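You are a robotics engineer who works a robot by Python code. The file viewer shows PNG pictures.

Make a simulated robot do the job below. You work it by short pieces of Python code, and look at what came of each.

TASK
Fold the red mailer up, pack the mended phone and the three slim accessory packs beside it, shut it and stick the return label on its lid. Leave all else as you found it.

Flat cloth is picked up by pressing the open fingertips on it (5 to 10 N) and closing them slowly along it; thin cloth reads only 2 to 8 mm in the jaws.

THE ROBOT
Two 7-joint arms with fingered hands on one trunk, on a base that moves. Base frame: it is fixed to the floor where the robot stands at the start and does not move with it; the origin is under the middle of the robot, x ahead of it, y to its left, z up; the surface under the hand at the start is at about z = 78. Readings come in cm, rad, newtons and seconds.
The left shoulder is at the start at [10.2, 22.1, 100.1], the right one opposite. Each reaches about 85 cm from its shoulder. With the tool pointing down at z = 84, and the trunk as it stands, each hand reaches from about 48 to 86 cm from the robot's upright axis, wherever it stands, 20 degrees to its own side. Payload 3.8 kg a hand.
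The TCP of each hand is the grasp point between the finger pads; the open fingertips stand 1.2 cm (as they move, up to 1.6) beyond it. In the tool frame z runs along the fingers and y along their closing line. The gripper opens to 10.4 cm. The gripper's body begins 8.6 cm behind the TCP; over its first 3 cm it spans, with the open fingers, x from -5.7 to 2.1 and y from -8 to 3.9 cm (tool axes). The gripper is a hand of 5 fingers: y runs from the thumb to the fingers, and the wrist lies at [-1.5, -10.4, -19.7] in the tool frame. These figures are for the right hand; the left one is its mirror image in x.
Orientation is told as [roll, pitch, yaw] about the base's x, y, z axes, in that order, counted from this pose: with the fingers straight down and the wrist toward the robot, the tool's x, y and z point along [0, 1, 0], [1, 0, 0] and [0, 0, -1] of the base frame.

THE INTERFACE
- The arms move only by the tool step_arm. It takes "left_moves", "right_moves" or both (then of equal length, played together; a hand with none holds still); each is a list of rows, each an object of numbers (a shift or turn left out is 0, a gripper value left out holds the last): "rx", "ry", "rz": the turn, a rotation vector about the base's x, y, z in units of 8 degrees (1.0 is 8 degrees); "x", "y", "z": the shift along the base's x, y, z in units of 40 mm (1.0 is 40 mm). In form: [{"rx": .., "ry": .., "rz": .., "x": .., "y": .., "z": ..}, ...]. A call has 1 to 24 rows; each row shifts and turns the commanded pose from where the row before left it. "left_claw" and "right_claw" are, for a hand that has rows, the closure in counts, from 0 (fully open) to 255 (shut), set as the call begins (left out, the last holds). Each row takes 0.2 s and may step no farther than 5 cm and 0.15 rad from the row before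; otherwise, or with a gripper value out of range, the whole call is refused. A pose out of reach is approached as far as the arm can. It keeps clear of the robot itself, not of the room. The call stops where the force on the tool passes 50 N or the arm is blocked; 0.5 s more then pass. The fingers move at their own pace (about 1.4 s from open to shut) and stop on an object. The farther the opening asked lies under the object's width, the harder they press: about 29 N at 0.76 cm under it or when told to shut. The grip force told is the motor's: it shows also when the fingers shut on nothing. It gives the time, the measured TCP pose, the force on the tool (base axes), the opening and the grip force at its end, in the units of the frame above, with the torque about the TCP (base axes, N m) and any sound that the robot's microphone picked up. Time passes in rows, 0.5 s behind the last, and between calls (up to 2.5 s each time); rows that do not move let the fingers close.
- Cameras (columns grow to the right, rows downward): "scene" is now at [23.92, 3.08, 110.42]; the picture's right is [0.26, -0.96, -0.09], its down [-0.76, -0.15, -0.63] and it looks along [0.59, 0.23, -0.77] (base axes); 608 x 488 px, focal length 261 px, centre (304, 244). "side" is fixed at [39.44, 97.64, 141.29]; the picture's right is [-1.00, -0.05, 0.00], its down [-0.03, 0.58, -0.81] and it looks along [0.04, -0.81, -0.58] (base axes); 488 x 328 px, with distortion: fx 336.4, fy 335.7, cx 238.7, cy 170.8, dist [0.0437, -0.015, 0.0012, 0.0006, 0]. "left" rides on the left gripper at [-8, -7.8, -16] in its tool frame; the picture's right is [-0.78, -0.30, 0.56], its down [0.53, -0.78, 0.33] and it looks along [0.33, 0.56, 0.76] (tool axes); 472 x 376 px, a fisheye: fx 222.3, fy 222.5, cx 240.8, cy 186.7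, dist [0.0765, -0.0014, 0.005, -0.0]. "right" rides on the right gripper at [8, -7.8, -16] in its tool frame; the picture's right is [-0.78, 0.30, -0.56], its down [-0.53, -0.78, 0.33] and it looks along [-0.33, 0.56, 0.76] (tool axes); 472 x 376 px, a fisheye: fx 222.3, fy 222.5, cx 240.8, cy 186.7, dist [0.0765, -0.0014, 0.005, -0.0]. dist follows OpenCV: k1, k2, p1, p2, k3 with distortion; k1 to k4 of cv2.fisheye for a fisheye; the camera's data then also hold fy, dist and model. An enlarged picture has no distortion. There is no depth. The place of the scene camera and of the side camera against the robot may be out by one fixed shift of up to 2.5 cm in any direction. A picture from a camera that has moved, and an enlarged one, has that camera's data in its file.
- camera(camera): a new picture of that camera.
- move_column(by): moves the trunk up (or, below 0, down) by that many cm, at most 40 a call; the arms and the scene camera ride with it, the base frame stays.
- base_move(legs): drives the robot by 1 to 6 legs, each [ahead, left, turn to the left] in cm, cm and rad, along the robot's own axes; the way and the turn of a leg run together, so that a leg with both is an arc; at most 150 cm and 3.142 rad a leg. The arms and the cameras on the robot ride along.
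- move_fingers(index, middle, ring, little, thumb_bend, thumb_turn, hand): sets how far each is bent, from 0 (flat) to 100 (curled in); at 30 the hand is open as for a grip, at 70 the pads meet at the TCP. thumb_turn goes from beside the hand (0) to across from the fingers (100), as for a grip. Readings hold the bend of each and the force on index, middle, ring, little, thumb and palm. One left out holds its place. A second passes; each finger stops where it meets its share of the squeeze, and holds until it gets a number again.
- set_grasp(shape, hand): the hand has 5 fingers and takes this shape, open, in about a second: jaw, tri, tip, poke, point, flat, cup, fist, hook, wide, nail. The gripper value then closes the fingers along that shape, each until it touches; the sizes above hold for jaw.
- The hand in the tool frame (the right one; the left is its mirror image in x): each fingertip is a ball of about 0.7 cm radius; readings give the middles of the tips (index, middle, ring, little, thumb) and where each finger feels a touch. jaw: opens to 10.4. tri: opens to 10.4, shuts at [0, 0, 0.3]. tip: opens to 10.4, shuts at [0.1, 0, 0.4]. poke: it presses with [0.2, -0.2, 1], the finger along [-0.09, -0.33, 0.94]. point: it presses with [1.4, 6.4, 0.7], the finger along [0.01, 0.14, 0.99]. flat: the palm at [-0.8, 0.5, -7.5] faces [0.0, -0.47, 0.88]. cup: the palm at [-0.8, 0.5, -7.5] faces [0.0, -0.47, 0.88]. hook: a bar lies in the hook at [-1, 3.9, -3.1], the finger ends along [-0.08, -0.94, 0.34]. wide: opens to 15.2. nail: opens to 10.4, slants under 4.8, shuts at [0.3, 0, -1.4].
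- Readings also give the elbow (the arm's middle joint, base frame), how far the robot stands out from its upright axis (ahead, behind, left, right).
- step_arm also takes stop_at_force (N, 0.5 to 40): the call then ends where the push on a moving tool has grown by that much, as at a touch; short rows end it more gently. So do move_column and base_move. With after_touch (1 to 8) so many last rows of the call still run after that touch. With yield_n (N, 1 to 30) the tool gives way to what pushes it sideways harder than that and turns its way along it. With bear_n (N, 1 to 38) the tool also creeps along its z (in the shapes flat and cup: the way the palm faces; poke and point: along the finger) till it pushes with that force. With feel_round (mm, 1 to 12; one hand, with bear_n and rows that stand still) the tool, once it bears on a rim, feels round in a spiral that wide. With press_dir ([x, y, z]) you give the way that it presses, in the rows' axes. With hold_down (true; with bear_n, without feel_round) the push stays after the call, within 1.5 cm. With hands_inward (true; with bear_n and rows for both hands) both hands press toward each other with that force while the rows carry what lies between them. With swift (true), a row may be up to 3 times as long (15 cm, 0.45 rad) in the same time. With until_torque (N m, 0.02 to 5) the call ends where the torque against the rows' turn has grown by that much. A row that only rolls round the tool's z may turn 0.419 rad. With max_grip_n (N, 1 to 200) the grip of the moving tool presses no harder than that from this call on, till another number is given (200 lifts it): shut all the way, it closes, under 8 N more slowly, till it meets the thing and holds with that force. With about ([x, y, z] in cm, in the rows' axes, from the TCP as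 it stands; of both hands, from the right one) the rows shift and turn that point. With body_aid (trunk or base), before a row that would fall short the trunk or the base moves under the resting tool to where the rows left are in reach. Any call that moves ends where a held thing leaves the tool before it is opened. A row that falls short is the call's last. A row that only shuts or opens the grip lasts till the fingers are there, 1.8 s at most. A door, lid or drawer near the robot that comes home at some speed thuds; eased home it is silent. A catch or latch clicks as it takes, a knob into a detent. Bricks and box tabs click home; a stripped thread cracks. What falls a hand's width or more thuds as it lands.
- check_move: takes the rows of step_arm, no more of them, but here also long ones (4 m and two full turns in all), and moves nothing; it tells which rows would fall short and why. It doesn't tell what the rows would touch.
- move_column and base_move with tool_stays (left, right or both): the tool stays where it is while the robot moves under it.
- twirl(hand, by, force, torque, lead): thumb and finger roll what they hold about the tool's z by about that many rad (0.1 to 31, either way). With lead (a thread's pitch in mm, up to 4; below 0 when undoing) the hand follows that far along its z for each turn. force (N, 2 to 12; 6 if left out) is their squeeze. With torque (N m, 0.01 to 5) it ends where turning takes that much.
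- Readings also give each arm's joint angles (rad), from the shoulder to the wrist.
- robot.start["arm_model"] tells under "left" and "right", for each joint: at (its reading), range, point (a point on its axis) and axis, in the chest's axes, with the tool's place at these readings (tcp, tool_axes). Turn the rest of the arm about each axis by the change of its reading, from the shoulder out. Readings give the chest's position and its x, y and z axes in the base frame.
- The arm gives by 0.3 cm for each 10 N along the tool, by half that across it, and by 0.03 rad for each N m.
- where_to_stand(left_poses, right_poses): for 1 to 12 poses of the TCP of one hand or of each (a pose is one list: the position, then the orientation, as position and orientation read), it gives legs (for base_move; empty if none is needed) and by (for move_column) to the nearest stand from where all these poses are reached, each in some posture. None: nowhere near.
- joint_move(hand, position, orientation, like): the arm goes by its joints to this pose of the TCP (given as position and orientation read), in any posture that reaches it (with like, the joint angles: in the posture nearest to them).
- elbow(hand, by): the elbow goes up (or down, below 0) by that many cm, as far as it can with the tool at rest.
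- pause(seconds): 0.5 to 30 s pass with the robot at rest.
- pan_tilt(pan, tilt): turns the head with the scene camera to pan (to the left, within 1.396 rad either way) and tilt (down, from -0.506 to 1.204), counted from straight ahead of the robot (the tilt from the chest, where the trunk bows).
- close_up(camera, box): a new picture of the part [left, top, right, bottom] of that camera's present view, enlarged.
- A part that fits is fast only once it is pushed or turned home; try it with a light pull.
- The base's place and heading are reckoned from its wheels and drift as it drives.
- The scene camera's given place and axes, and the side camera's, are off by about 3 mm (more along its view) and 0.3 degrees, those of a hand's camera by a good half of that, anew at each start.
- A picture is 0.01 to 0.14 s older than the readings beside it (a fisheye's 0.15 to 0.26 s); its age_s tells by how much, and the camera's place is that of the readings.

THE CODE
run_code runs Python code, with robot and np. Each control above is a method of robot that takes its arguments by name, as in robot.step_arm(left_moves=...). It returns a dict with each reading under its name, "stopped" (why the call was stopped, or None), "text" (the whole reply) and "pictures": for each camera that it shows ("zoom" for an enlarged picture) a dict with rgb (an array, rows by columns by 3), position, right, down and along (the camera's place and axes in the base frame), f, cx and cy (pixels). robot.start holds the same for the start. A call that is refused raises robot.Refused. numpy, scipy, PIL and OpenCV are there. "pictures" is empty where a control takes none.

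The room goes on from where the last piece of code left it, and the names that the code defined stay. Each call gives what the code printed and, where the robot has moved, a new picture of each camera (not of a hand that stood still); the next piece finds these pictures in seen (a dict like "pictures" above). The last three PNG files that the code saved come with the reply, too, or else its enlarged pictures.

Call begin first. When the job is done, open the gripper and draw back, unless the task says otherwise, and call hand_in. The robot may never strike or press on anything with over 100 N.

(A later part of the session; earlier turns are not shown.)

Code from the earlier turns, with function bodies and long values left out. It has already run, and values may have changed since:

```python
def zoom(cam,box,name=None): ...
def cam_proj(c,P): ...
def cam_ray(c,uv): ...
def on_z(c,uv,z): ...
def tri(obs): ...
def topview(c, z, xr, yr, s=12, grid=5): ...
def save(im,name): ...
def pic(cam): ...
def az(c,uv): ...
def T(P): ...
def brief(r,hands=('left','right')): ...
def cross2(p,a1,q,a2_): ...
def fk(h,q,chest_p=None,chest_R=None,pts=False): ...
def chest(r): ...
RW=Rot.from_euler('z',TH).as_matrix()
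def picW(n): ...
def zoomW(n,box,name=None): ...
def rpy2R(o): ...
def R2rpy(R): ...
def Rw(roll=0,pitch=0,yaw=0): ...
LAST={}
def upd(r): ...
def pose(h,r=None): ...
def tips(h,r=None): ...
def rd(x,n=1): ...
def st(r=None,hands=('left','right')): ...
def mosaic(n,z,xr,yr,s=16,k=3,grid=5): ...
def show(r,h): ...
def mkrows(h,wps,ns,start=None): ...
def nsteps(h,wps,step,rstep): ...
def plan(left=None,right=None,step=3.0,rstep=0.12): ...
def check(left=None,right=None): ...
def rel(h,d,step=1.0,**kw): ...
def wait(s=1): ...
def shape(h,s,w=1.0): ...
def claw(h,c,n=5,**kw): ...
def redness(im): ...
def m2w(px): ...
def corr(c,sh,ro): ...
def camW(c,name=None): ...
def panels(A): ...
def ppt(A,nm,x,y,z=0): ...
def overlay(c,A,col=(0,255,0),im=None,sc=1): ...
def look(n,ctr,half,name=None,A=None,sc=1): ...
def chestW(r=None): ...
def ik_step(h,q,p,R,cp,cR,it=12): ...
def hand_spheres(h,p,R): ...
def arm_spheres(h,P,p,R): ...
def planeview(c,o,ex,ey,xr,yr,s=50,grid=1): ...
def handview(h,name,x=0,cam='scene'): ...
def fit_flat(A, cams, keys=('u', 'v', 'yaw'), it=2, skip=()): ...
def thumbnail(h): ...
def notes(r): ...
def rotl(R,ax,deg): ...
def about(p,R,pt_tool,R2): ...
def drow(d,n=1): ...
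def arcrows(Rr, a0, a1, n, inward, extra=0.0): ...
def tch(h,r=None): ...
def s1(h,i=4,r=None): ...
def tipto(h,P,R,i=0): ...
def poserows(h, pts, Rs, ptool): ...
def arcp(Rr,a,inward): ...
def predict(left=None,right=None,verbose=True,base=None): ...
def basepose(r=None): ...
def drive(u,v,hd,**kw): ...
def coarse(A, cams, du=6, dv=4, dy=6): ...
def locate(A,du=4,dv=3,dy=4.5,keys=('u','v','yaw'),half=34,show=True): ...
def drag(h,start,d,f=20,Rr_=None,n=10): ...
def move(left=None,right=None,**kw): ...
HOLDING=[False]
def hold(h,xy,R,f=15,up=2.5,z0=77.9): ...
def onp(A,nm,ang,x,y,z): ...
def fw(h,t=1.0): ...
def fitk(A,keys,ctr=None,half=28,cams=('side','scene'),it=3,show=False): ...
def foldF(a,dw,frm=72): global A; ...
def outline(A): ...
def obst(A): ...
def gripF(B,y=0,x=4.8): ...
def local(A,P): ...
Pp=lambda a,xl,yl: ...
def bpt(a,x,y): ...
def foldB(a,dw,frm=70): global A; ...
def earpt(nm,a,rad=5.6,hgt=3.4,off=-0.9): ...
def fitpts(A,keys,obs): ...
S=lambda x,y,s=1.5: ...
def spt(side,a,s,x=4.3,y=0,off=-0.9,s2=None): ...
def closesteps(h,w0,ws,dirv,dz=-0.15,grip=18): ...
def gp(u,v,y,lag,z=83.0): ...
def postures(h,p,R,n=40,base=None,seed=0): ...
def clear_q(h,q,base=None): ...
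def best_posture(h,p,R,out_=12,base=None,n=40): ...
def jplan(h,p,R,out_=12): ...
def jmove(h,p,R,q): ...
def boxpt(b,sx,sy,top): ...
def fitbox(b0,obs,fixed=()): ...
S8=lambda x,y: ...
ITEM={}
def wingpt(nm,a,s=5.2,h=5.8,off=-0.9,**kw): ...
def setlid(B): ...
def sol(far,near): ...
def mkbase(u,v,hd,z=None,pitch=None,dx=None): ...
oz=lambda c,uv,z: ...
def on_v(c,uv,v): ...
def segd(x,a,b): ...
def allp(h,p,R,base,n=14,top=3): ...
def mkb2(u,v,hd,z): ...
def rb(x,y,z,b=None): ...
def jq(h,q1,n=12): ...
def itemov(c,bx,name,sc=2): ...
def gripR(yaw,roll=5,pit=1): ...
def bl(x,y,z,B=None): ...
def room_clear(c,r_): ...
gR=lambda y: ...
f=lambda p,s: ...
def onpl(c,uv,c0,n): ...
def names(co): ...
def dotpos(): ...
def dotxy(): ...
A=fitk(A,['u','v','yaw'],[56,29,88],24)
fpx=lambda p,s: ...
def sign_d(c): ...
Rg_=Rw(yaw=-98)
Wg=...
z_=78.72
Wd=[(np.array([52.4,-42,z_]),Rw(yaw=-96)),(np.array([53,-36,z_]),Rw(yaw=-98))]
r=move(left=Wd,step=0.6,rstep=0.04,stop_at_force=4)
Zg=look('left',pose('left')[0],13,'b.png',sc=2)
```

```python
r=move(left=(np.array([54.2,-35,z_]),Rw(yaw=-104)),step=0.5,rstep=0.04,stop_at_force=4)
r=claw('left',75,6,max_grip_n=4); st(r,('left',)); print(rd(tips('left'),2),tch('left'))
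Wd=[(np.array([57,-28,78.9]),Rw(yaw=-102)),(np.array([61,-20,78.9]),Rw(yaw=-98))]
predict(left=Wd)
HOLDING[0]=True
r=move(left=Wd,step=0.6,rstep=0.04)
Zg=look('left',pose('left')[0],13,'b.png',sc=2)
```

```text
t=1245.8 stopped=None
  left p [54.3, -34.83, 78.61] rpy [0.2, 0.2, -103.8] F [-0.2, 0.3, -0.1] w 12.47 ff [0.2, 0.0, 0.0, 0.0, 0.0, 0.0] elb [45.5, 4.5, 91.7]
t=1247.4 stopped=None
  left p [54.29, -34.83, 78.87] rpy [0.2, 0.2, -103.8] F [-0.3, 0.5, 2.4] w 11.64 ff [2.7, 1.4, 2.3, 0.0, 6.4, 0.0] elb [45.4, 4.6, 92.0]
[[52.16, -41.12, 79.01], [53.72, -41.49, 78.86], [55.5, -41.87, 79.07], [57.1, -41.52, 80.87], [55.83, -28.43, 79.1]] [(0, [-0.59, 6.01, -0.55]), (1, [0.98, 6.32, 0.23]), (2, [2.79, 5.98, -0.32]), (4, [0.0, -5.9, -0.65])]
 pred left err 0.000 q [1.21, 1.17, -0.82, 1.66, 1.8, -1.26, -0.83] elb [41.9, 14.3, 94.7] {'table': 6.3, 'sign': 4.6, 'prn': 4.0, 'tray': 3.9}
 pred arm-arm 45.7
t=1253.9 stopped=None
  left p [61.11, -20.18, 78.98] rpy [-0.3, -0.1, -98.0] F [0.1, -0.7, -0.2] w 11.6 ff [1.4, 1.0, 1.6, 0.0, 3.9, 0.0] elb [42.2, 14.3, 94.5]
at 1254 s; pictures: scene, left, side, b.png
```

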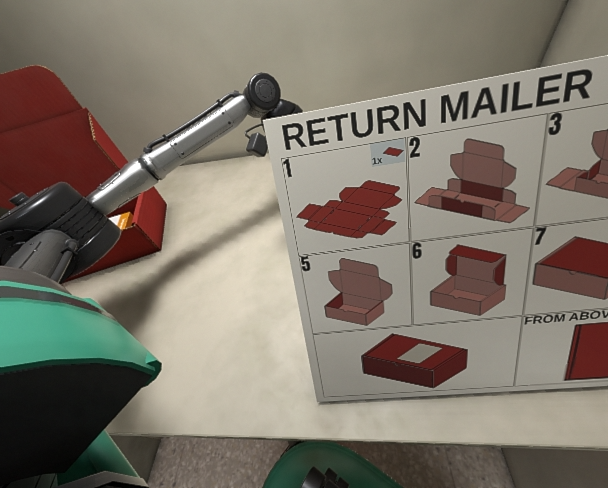

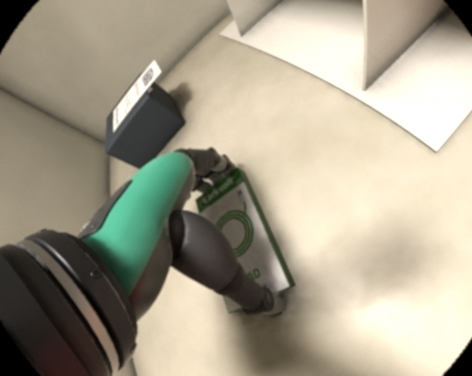

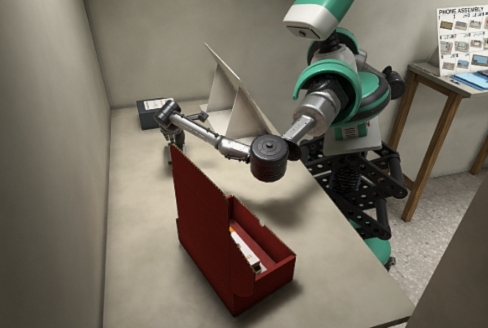

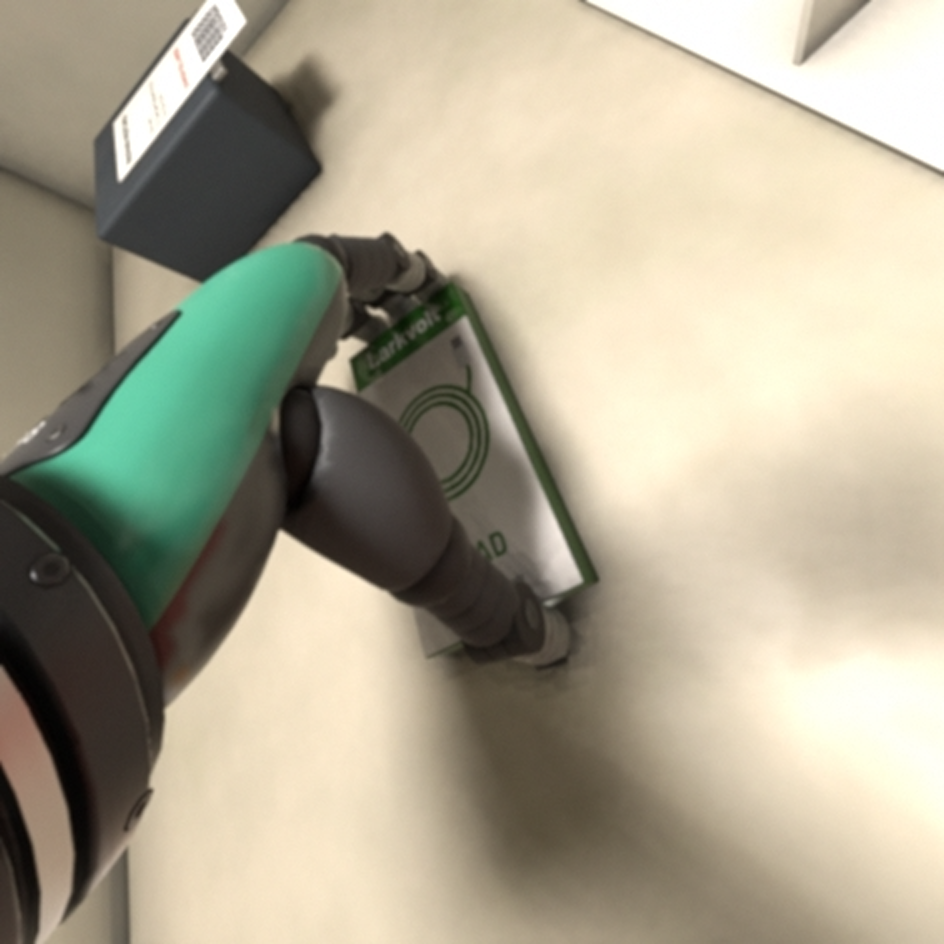

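```python
HOLDING[0]=False
r=claw('left',30,5,max_grip_n=12)
r=move(left=[(np.array([61.1,-20.2,83]),Rw(yaw=-98)),(np.array([62,-19,87]),Rw(yaw=-60))],step=1.2,rstep=0.08)
shape('left','tri',0)
r=upd(robot.move_column(by=9,tool_stays='left')); notes(r)
drive(-4,-12,-14,tool_stays='left')
r=move(left=[(np.array([61.5,-15,86]),gR(-8))],step=1.5,rstep=0.08,left_claw=50); print(LAST['left_joint angles'])
ITEM['green'][:3]=[62,-20.3,-98]
Zg=look('left',boxpt(ITEM['green'],0,0,1),11); itemov(Zg,ITEM['green'],'a.png')
```

```text
t=1258.9 stopped=None
  left p [61.89, -18.98, 86.85] rpy [-0.1, 0.1, -59.9] F [0.4, 0.7, 0.8] w 13.37 ff [0.1, 0.1, 0.1, 0.0, 0.0, 0.1] elb [40.5, 17.3, 98.2]
t=1266.0 stopped=None
  left p [61.99, -18.98, 86.74] rpy [0.1, 0.1, -59.9] F [0.2, -0.1, 0.9] w 10.17 ff [0.0, 0.1, 0.0, 0.1, 0.0, 0.0] elb [34.2, 13.5, 103.2]
  right p [-1.71, -40.02, 51.92] rpy [-6.4, 24.0, -9.0] F [-0.6, -0.4, -0.2] w 0.0 ff [0.1, 0.0, 0.1, 0.0, 0.0, 0.0] elb [-28.1, -35.7, 95.4]
base [-4.3, -12.2, -14.3]
t=1269.0 stopped=None
  left p [61.54, -14.98, 86.0] rpy [-0.1, -0.9, -7.8] F [-0.8, 0.3, -0.8] w 8.56 ff [0.0, 0.1, 0.0, 0.0, 0.0, 0.0] elb [33.6, 15.6, 101.8]
[1.3, 0.586, -1.147, 1.538, 0.654, -1.33, 0.983]
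at 1269 s; pictures: scene, right, left, side, a.png
```

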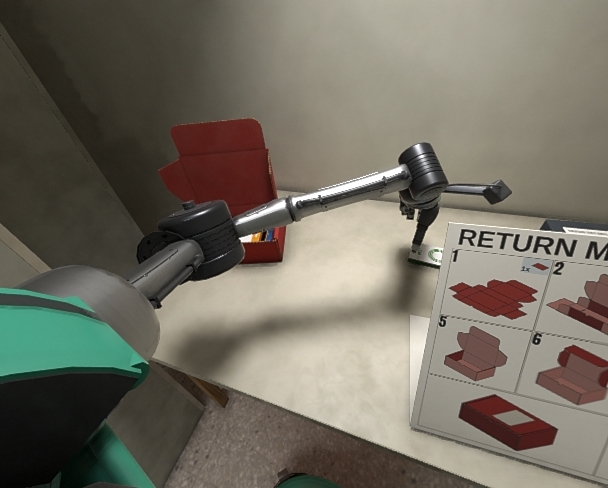

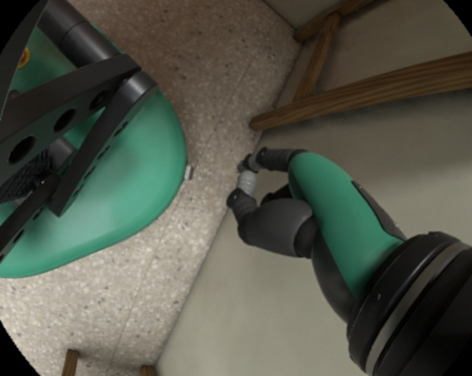

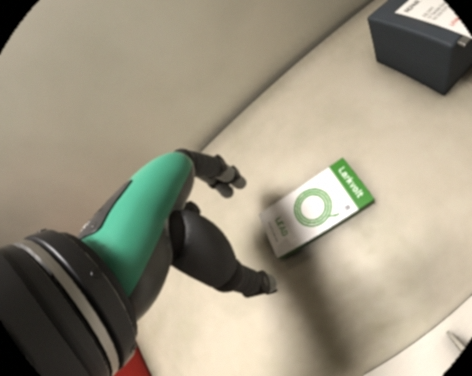

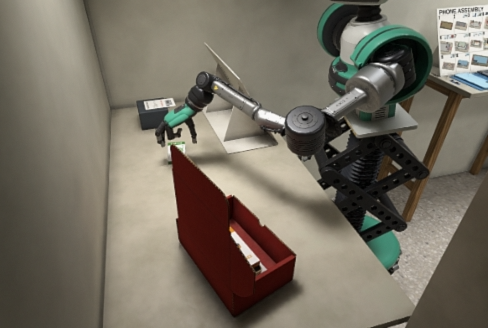

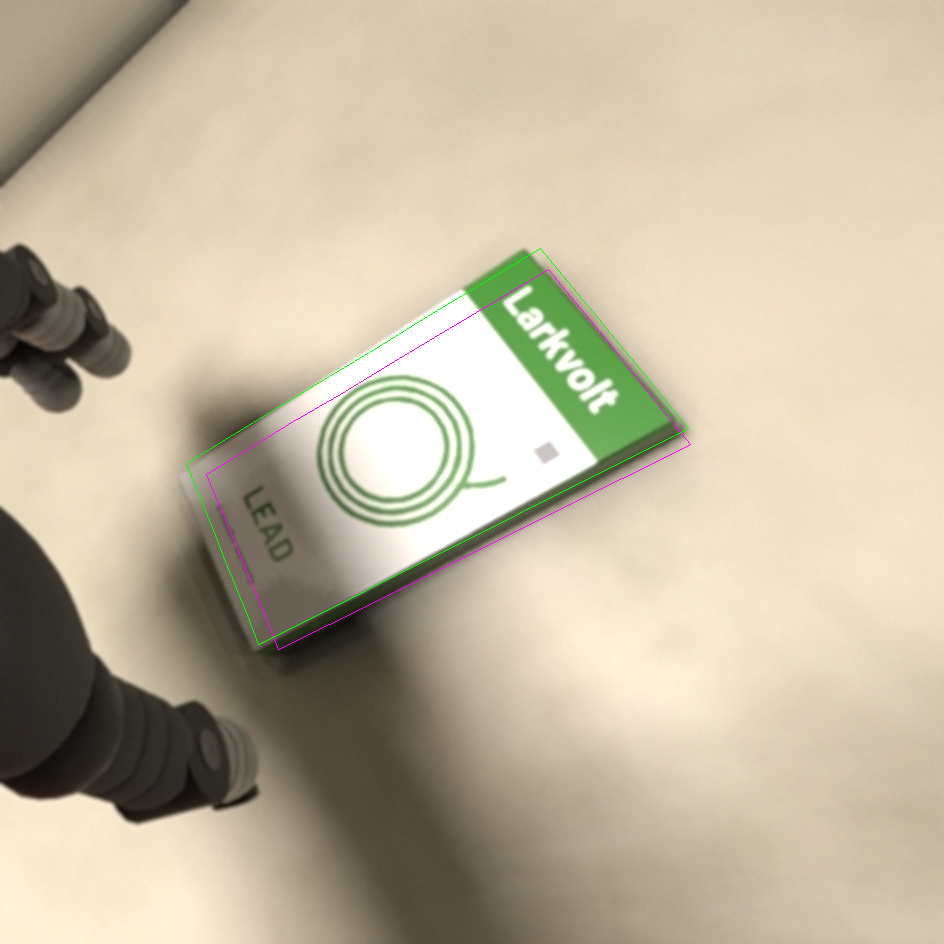

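```python
Rq=gR(-6.3); pq=np.array([62.0,-19.9,0])
Wg=[(pq+[0,0,83],Rq),(pq+[0,0,80.5],Rq)]
predict(left=Wg); r=move(left=Wg,step=1,stop_at_force=3); assert not r['stopped']
r=move(left=(pq+[0,0,78.8],Rq),step=0.15,stop_at_force=2.5); print(rd(tips('left'),2))
r=claw('left',255,8,max_grip_n=12); st(r,('left',)); print(tch('left')); HOLDING[0]=True
r=upd(robot.step_arm(left_moves=drow([0,0,1.2],4))); notes(r)
r=move(left=[(np.array([59,-11,80.8]),gR(-5)),(np.array([51,2,80.8]),gR(5))],step=1,rstep=0.04); print(tch('left'),LAST['left_joint angles'])
assert not r['stopped'] and r['left_gripper_width']>5
A=fitk(A,['u','v','yaw'],[56,29,88],24)
Rb=gR(A['yaw'])
Wc=[(bl(-11,-22,88.3),gR(12)),(bl(-6,-8,88.3),Rb),(bl(-2.5,-0.2,88.3),Rb),(bl(0,-0.3,87.5),Rb),(bl(0,-0.3,84.5),Rb)]
r=move(left=Wc,step=1,rstep=0.05)
look('left',bl(0,0,81),14,'a.png',A,sc=2);
```

```text
pred left err 0.000 q [1.27, 0.41, -1.21, 1.34, 0.55, -1.25, 1.06] elb [33.7, 10.5, 100.1] {'table': 8.6, 'sign': 3.4}
 pred arm-arm 42.1
t=1272.7 stopped=None
  left p [62.0, -19.71, 80.69] rpy [0.2, -1.0, -6.6] F [-1.0, -0.3, -1.6] w 8.56 ff [0.1, 0.0, 0.0, 0.0, 0.1, 0.1] elb [33.5, 10.8, 99.8]
t=1275.6 stopped=stopped in row 12 (left hand): the force on the tool changed by as much as was asked; the commanded pose now lies on the row's line, as far along as the tool got
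  left p [61.97, -19.95, 79.11] rpy [0.2, -1.1, -6.6] F [0.6, 0.3, 1.1] w 8.57 ff [0.1, 0.1, 0.0, 0.0, 1.1, 0.0] elb [33.3, 10.4, 99.1]
[[66.76, -21.3, 78.75], [66.92, -19.78, 78.75], [61.45, -17.46, 84.6], [61.52, -16.24, 85.23], [56.98, -19.37, 78.63]]
t=1278.4 stopped=None
  left p [61.79, -19.87, 79.31] rpy [0.2, -1.0, -6.6] F [-1.5, -0.2, 3.4] w 5.36 ff [5.2, 5.7, 0.1, 0.1, 14.3, 0.0] elb [33.3, 10.4, 99.1]
[(0, [-0.86, 2.74, 0.45]), (1, [0.91, 2.69, 0.39]), (4, [-0.04, -3.55, 0.46])]
t=1285.6 stopped=None
  left p [50.96, 1.72, 80.64] rpy [-0.5, -1.0, 5.5] F [-0.2, -0.2, -0.3] w 5.32 ff [5.3, 6.5, 0.1, 0.0, 11.8, 0.0] elb [23.4, 30.7, 103.5]
[(0, [-0.8, 2.7, 0.38]), (1, [0.85, 2.66, 0.38]), (4, [0.12, -3.15, 0.37])] [0.946, 1.185, -1.061, 2.126, 0.567, -1.304, 1.332]
fit 277 rms 2.02 {'u': 55.85, 'v': 29.61, 'yaw': 16.75}
t=1294.3 stopped=None
  left p [56.06, 29.62, 84.47] rpy [0.3, -1.0, 16.8] F [-0.5, 0.1, -0.6] w 5.22 ff [5.1, 7.0, 0.0, 0.0, 12.1, 0.1] elb [15.1, 36.0, 113.4]
at 1294 s; pictures: scene, left, side, a.png
```

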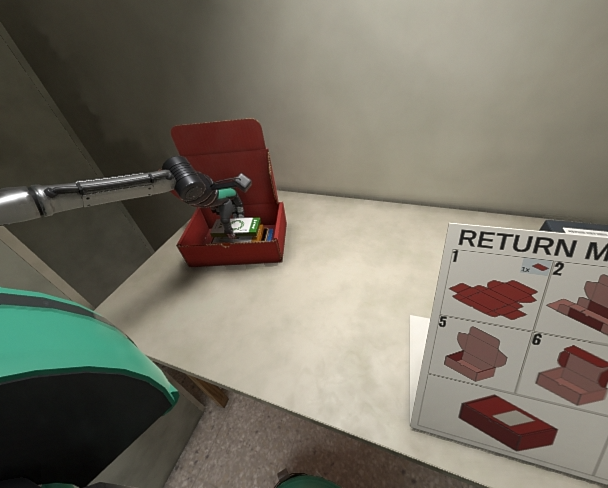

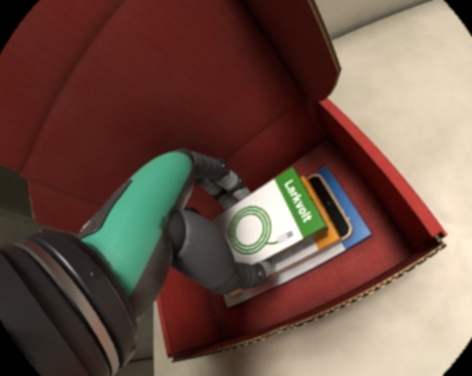

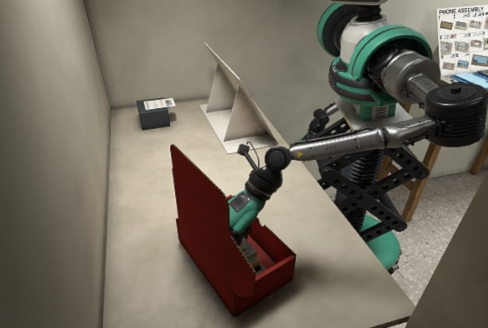

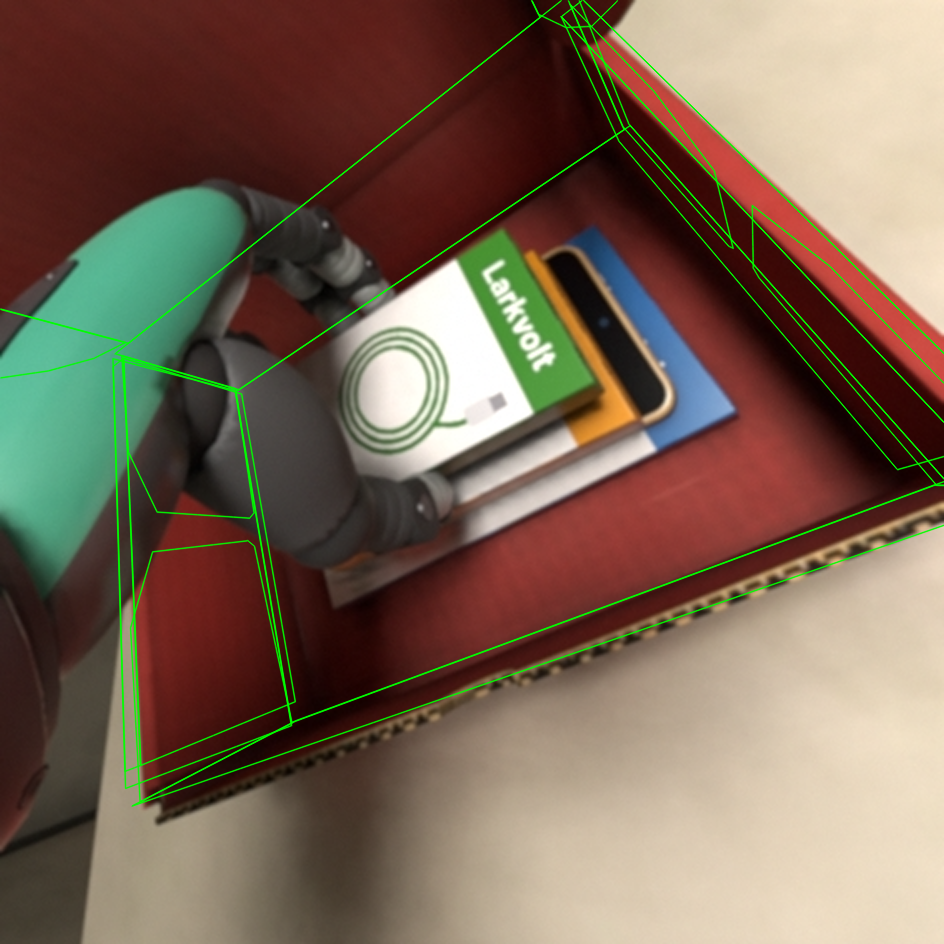

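```python
r=move(left=(bl(0,-0.4,82.3),Rb),step=0.15,stop_at_force=2.5)
assert r['stopped']
HOLDING[0]=False
r=claw('left',80,6); st(r,('left',))
r=move(left=[(bl(0,-0.4,86),Rb),(bl(-0.4,-0.2,89),Rb),(bl(-6,0,92),Rb)],step=1.2)
Zl=look('left',bl(0,0,81),15,'a.png',sc=2); print(LAST['left_joint angles'])
```

```text
t=1297.6 stopped=stopped in row 14 (left hand): the force on the tool changed by as much as was asked; the commanded pose now lies on the row's line, as far along as the tool got
  left p [56.16, 29.04, 82.97] rpy [0.2, -1.1, 16.8] F [0.4, -0.3, 0.7] w 5.23 ff [4.5, 7.0, 0.0, 0.0, 11.5, 0.0] elb [15.2, 36.1, 112.7]
t=1299.7 stopped=None
  left p [56.18, 29.04, 82.92] rpy [0.2, -1.0, 16.8] F [0.1, 0.2, -0.8] w 7.09 ff [0.0, 0.1, 0.1, 0.1, 0.1, 0.0] elb [15.2, 36.1, 112.7]
t=1302.7 stopped=None
  left p [49.9, 28.05, 91.99] rpy [-0.2, -1.2, 16.8] F [1.1, 0.6, -1.0] w 7.09 ff [0.1, 0.0, 0.0, 0.0, 0.1, 0.0] elb [8.8, 36.1, 119.4]
[0.967, 1.97, -0.988, 2.065, 1.196, -0.848, 0.972]
at 1303 s; pictures: scene, left, side, a.png
```

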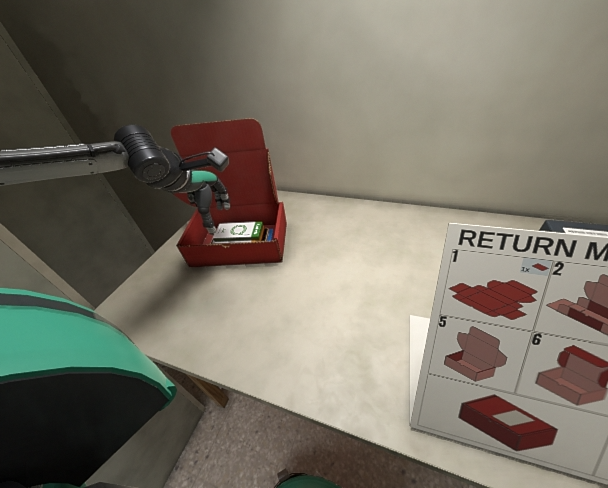

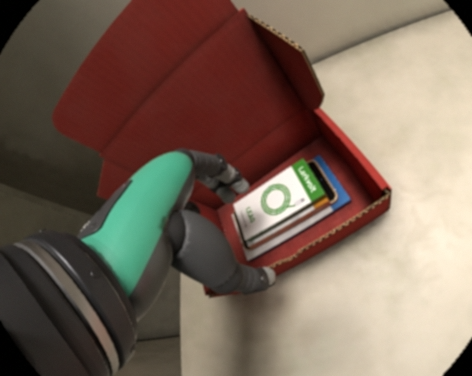

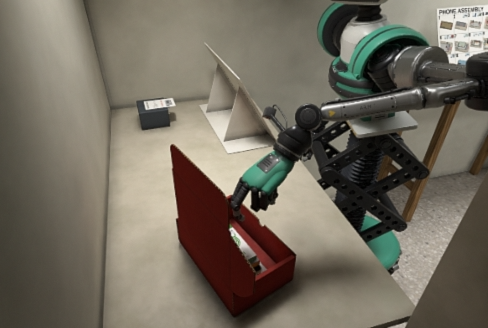

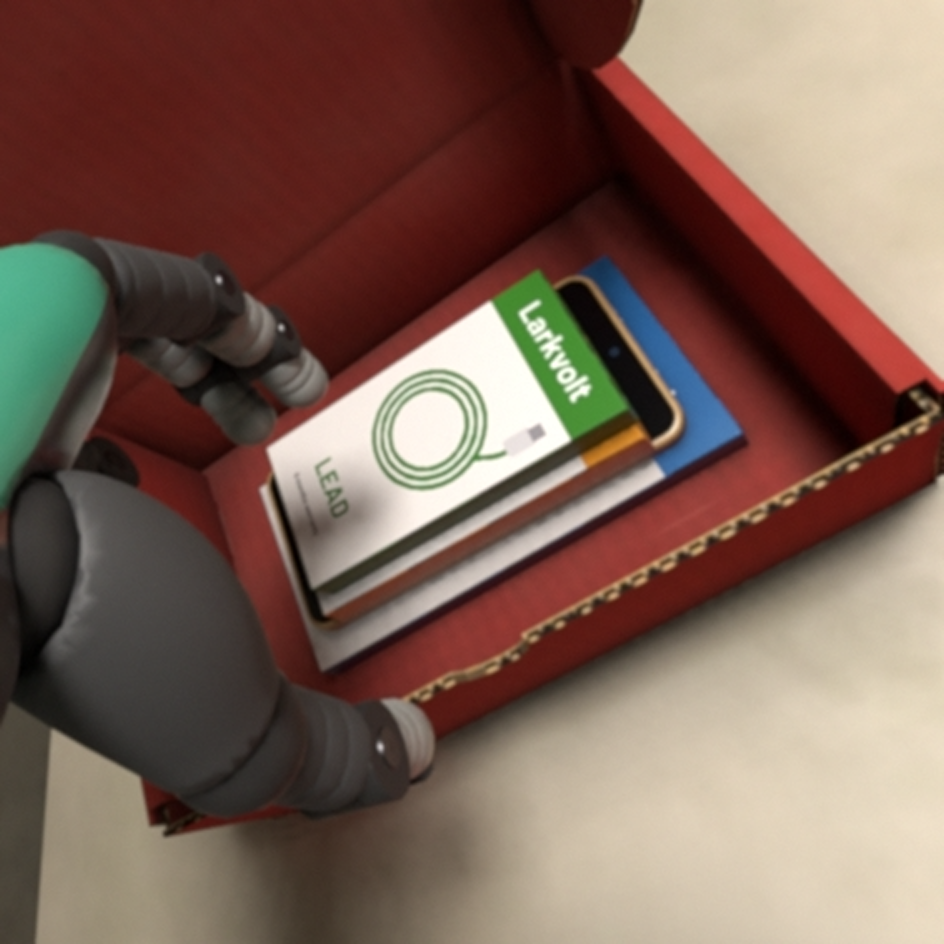

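```python
r=upd(robot.elbow(hand='left',by=-22)); notes(r); st(r,('left',)); print(LAST['left_joint angles'])
shape('left','jaw',0)
if (RW.T@np.array(LAST['left_elbow']))[2]<103:
    r=upd(robot.move_column(by=4,tool_stays='left')); notes(r)
    drive(-15,-7,-6,tool_stays='left'); print(LAST['left_joint angles'])
upd(robot.pan_tilt(pan=0.35,tilt=0.7));
```

```text
t=1305.6 stopped=None
  left p [50.07, 28.1, 91.98] rpy [-0.3, -1.2, 16.8] F [1.5, -0.1, 0.5] w 7.09 ff [0.0, 0.0, 0.1, 0.1, 0.0, 0.1] elb [10.1, 33.1, 97.6]
[2.953, 2.162, -2.417, 2.063, 0.812, -1.489, 0.541]
t=1312.4 stopped=None
  left p [50.12, 27.97, 91.91] rpy [-0.2, -0.9, 16.7] F [0.6, -0.0, -0.7] w 9.41 ff [0.0, 0.1, 0.1, 0.1, 0.1, 0.1] elb [10.1, 36.5, 123.0]
  right p [-8.54, -34.31, 55.76] rpy [-6.4, 23.8, -0.7] F [-0.6, -0.4, 0.3] w 0.0 ff [0.0, 0.0, 0.0, 0.0, 0.1, 0.0] elb [-35.9, -33.8, 98.6]
base [-15.1, -6.8, -6.2]
[2.21, 1.012, -2.433, 1.515, 1.258, -0.759, 1.087]
at 1314 s; pictures: scene, right, left, side
```

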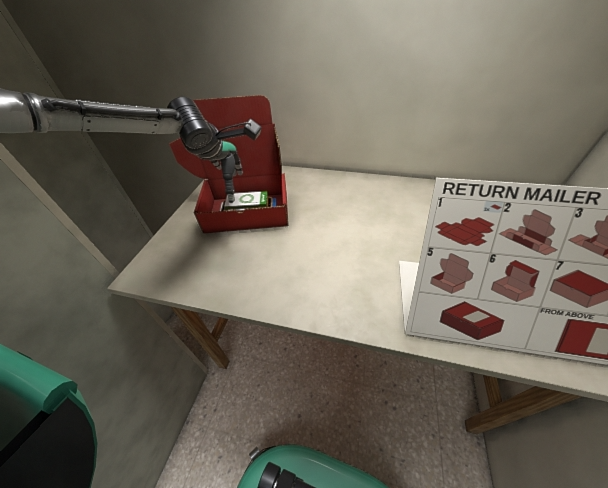

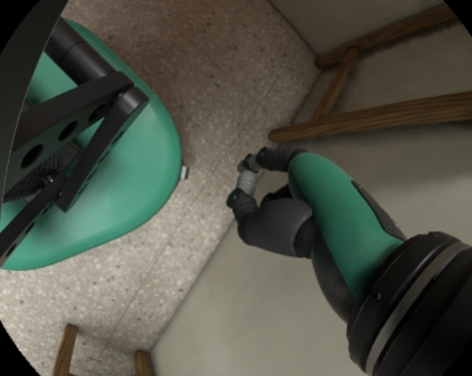

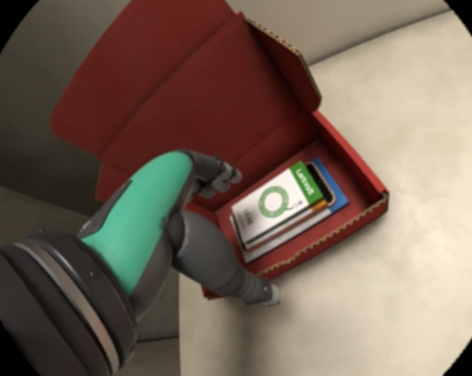

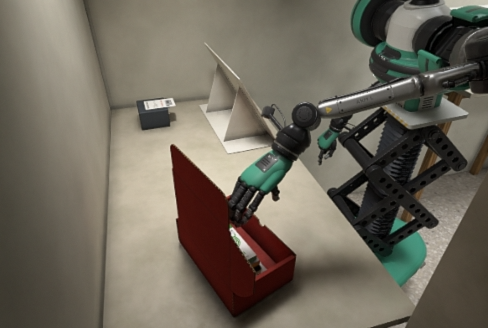

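```python
r=upd(robot.elbow(hand='left',by=-24)); notes(r); st(r,('left',)); print(LAST['left_joint angles'])
A=fitk(A,['u','v','yaw','D'],[56,29,88],24)
g=gripF(A,1.2); setlid(A)
Wg=[(g[0]+[0,0,8],g[1]),g]
predict(left=Wg)
```

```text
t=1318.6 stopped=None
  left p [50.1, 27.95, 91.89] rpy [-0.3, -0.9, 16.8] F [0.6, 0.4, 0.1] w 9.41 ff [0.1, 0.0, 0.0, 0.0, 0.0, 0.0] elb [8.7, 31.9, 99.9]
[0.738, 0.721, -0.218, 1.515, 0.478, -1.412, 0.49]
fit 335 rms 2.24 {'u': 55.7, 'v': 29.75, 'yaw': 17.76, 'D': 2.76}
 pred left err 0.000 q [0.58, 0.67, -0.26, 1.5, 0.39, -1.27, 0.58] elb [6.4, 30.9, 97.0] {}
 pred arm-arm 43.8
at 1319 s; pictures: scene, side, 1161_zoom.png, 1163_zoom.png
```

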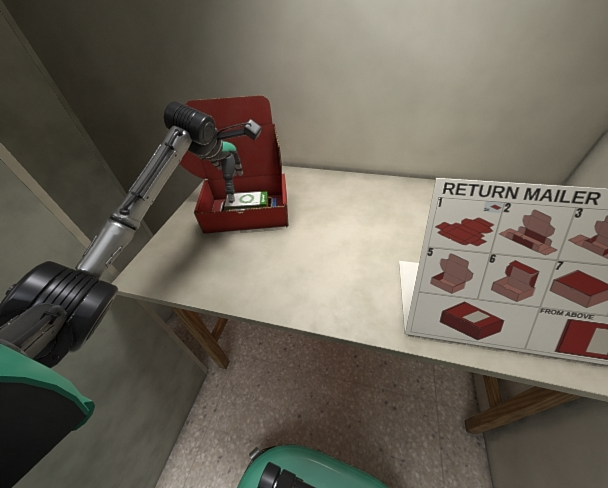

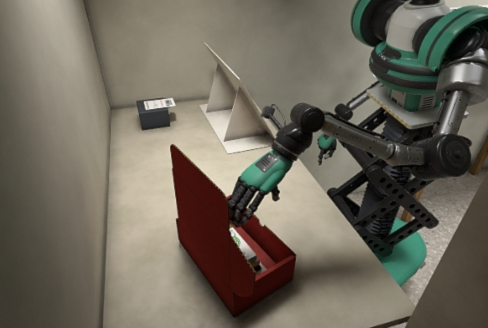

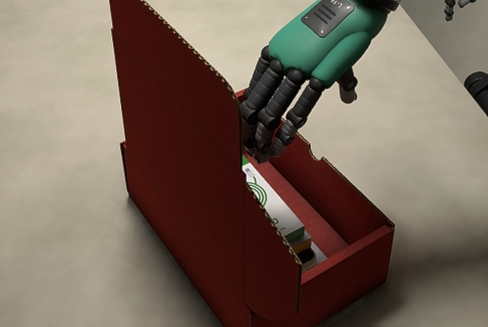

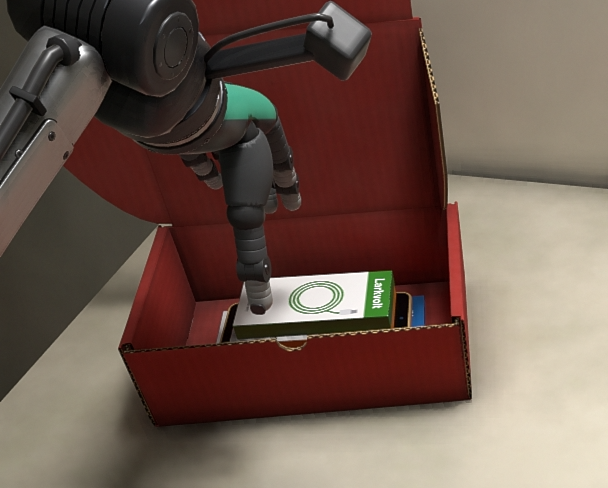

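```python
r=move(left=Wg[0],step=1.5,left_claw=175); wait(0.5)
r=move(left=g,step=0.8,stop_at_force=3); assert not r['stopped']
r=claw('left',255,8,max_grip_n=28); st(r,('left',)); HOLDING[0]=True
GL=local(A,pose('left')[0]); setlid(None)
Wb=[gp(52,22,22,0),gp(47,13,28,0)]
r=move(left=Wb,step=0.7,rstep=0.04)
A.update(u=47,v=13,yaw=28)
A=fitk(A,['u','v','yaw','D'],[47,13,88],26,show=True)
```

```text
t=1321.8 stopped=None
  left p [48.59, 26.34, 91.14] rpy [-0.2, -0.3, 17.7] F [-0.0, -0.1, -0.6] w 5.12 ff [0.1, 0.0, 0.0, 0.0, 0.0, 0.0] elb [8.3, 31.9, 99.2]
t=1326.0 stopped=None
  left p [48.56, 26.2, 83.09] rpy [0.3, 0.5, 17.7] F [0.4, 0.4, 0.0] w 3.16 ff [0.0, 0.1, 0.0, 0.1, 0.0, 0.0] elb [6.3, 30.7, 97.2]
t=1329.0 stopped=None
  left p [48.65, 26.1, 83.07] rpy [0.3, 0.2, 17.6] F [0.5, 0.2, 0.5] w 0.0 ff [11.4, 8.9, 4.8, 0.8, 26.0, 0.1] elb [6.6, 30.7, 97.2]
t=1335.6 stopped=None
  left p [40.64, 8.27, 83.12] rpy [-0.1, -0.3, 28.4] F [1.5, 0.6, 0.0] w 0.0 ff [17.2, 9.4, 1.1, 0.0, 26.2, 0.1] elb [6.0, 23.5, 92.0]
fit 146 rms 2.43 {'u': 46.22, 'v': 13.58, 'yaw': 28.6, 'D': 4.77}
at 1336 s; pictures: scene, left, side, z1.png, z2.png
```

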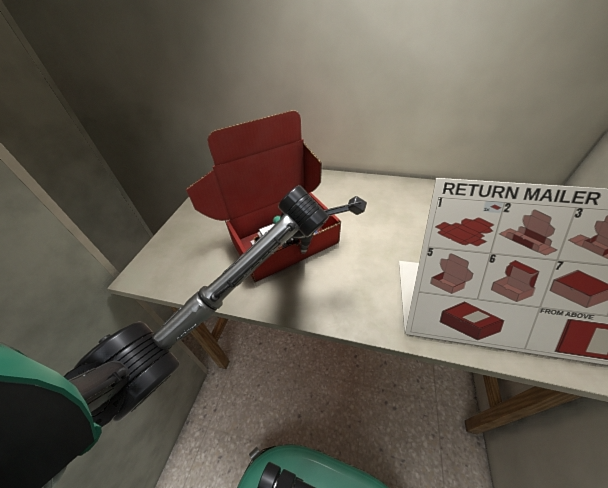

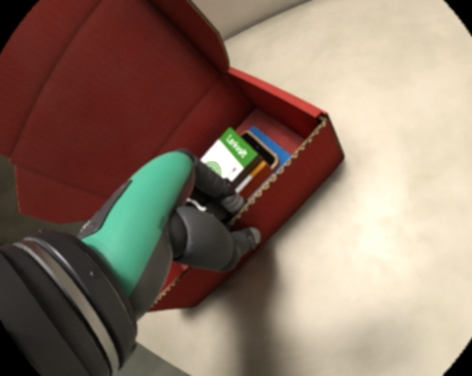

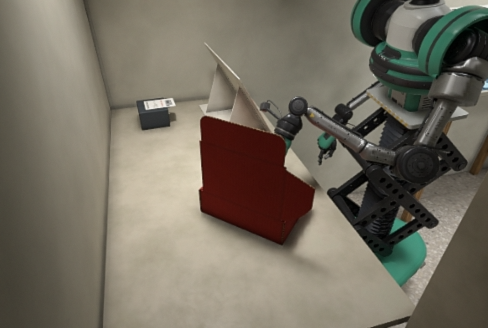

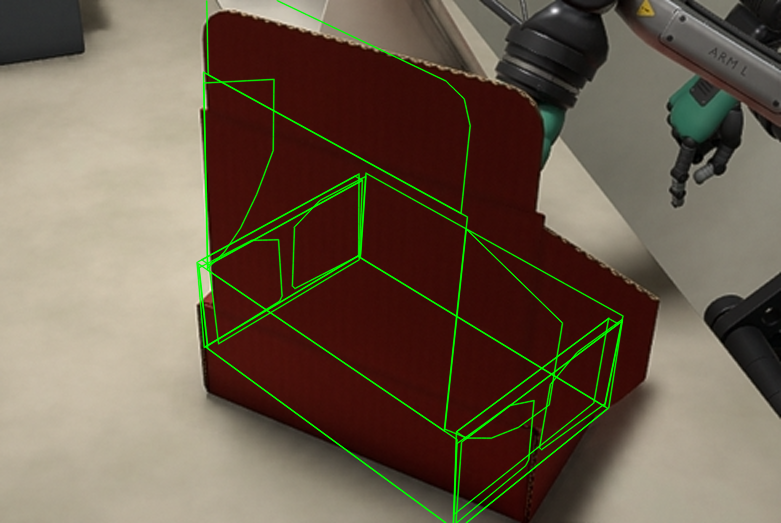

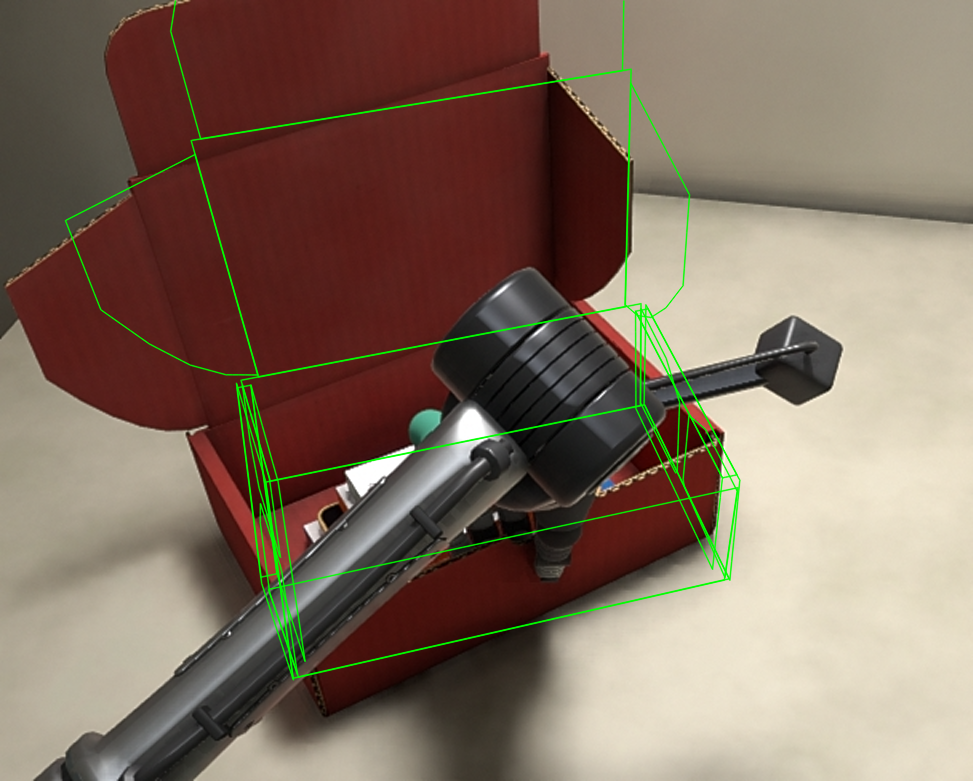

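```python
A.update(u=45.3,v=14.7,yaw=45,D=2.8,DL=4)
A=fitk(A,['u','v','yaw','D','DL'],[45,15,88],26,it=5,show=True); print(local(A,pose('left')[0]))
```

```text
fit 250 rms 1.48 {'u': 45.58, 'v': 14.73, 'yaw': 44.1, 'D': 2.62, 'DL': 2.3}
[-8.04516198 -1.1984702   4.87      ]
at 1336 s; pictures: z1.png, z2.png
```

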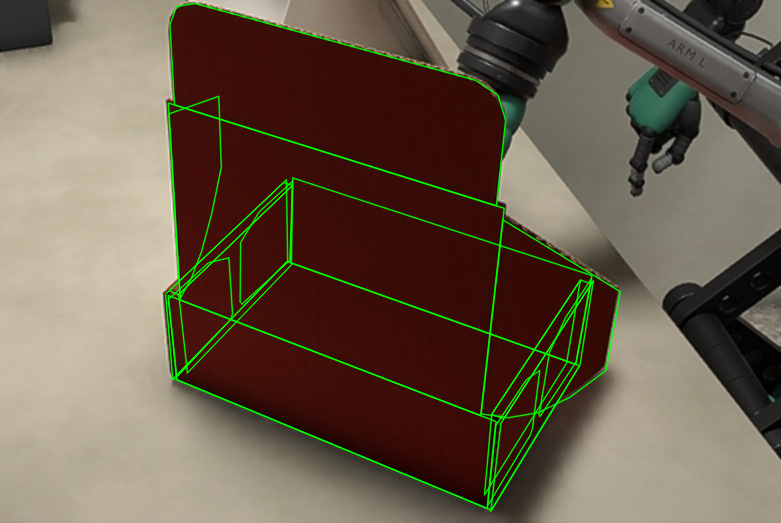

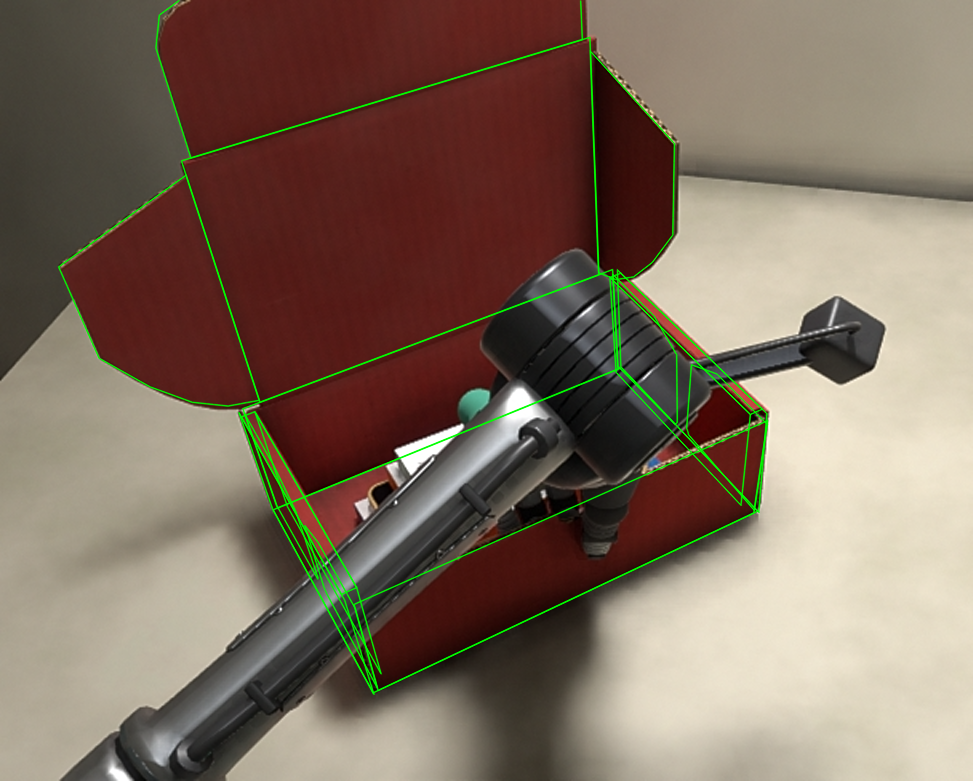

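```python
Wb=[(np.array([36.5,1.0,83.1]),Rw(yaw=20)),(np.array([34.0,-0.8,83.1]),Rw(yaw=18))]
predict(left=Wb)
r=move(left=Wb,step=0.7,rstep=0.04)
A.update(u=39.6,v=5.0,yaw=38)
A=fitk(A,['u','v','yaw','D'],[40,5,88],26,it=5,show=True); print(local(A,pose('left')[0]),obst(A))
```

```text
pred left err 0.001 q [0.46, 0.32, -0.66, 1.99, -0.1, -1.75, 1.04] elb [4.1, 21.0, 90.7] {'sign': 5.3}
 pred arm-arm 39.9
t=1339.5 stopped=None
  left p [33.98, -0.95, 83.04] rpy [0.1, -0.1, 18.0] F [1.5, 0.6, 3.8] w 0.0 ff [17.4, 10.2, 1.6, 0.0, 26.4, 0.1] elb [4.4, 21.3, 90.8]
fit 380 rms 1.47 {'u': 40.0, 'v': 4.47, 'yaw': 32.84, 'D': 2.82}
[-7.9995305  -1.29358821  4.79      ] {'sign': 5.2, 'blue': 5.7, 'orange': 13.8, 'part': 30.6, 'wall': 30.8}
at 1339 s; pictures: scene, left, side, z1.png, z2.png
```

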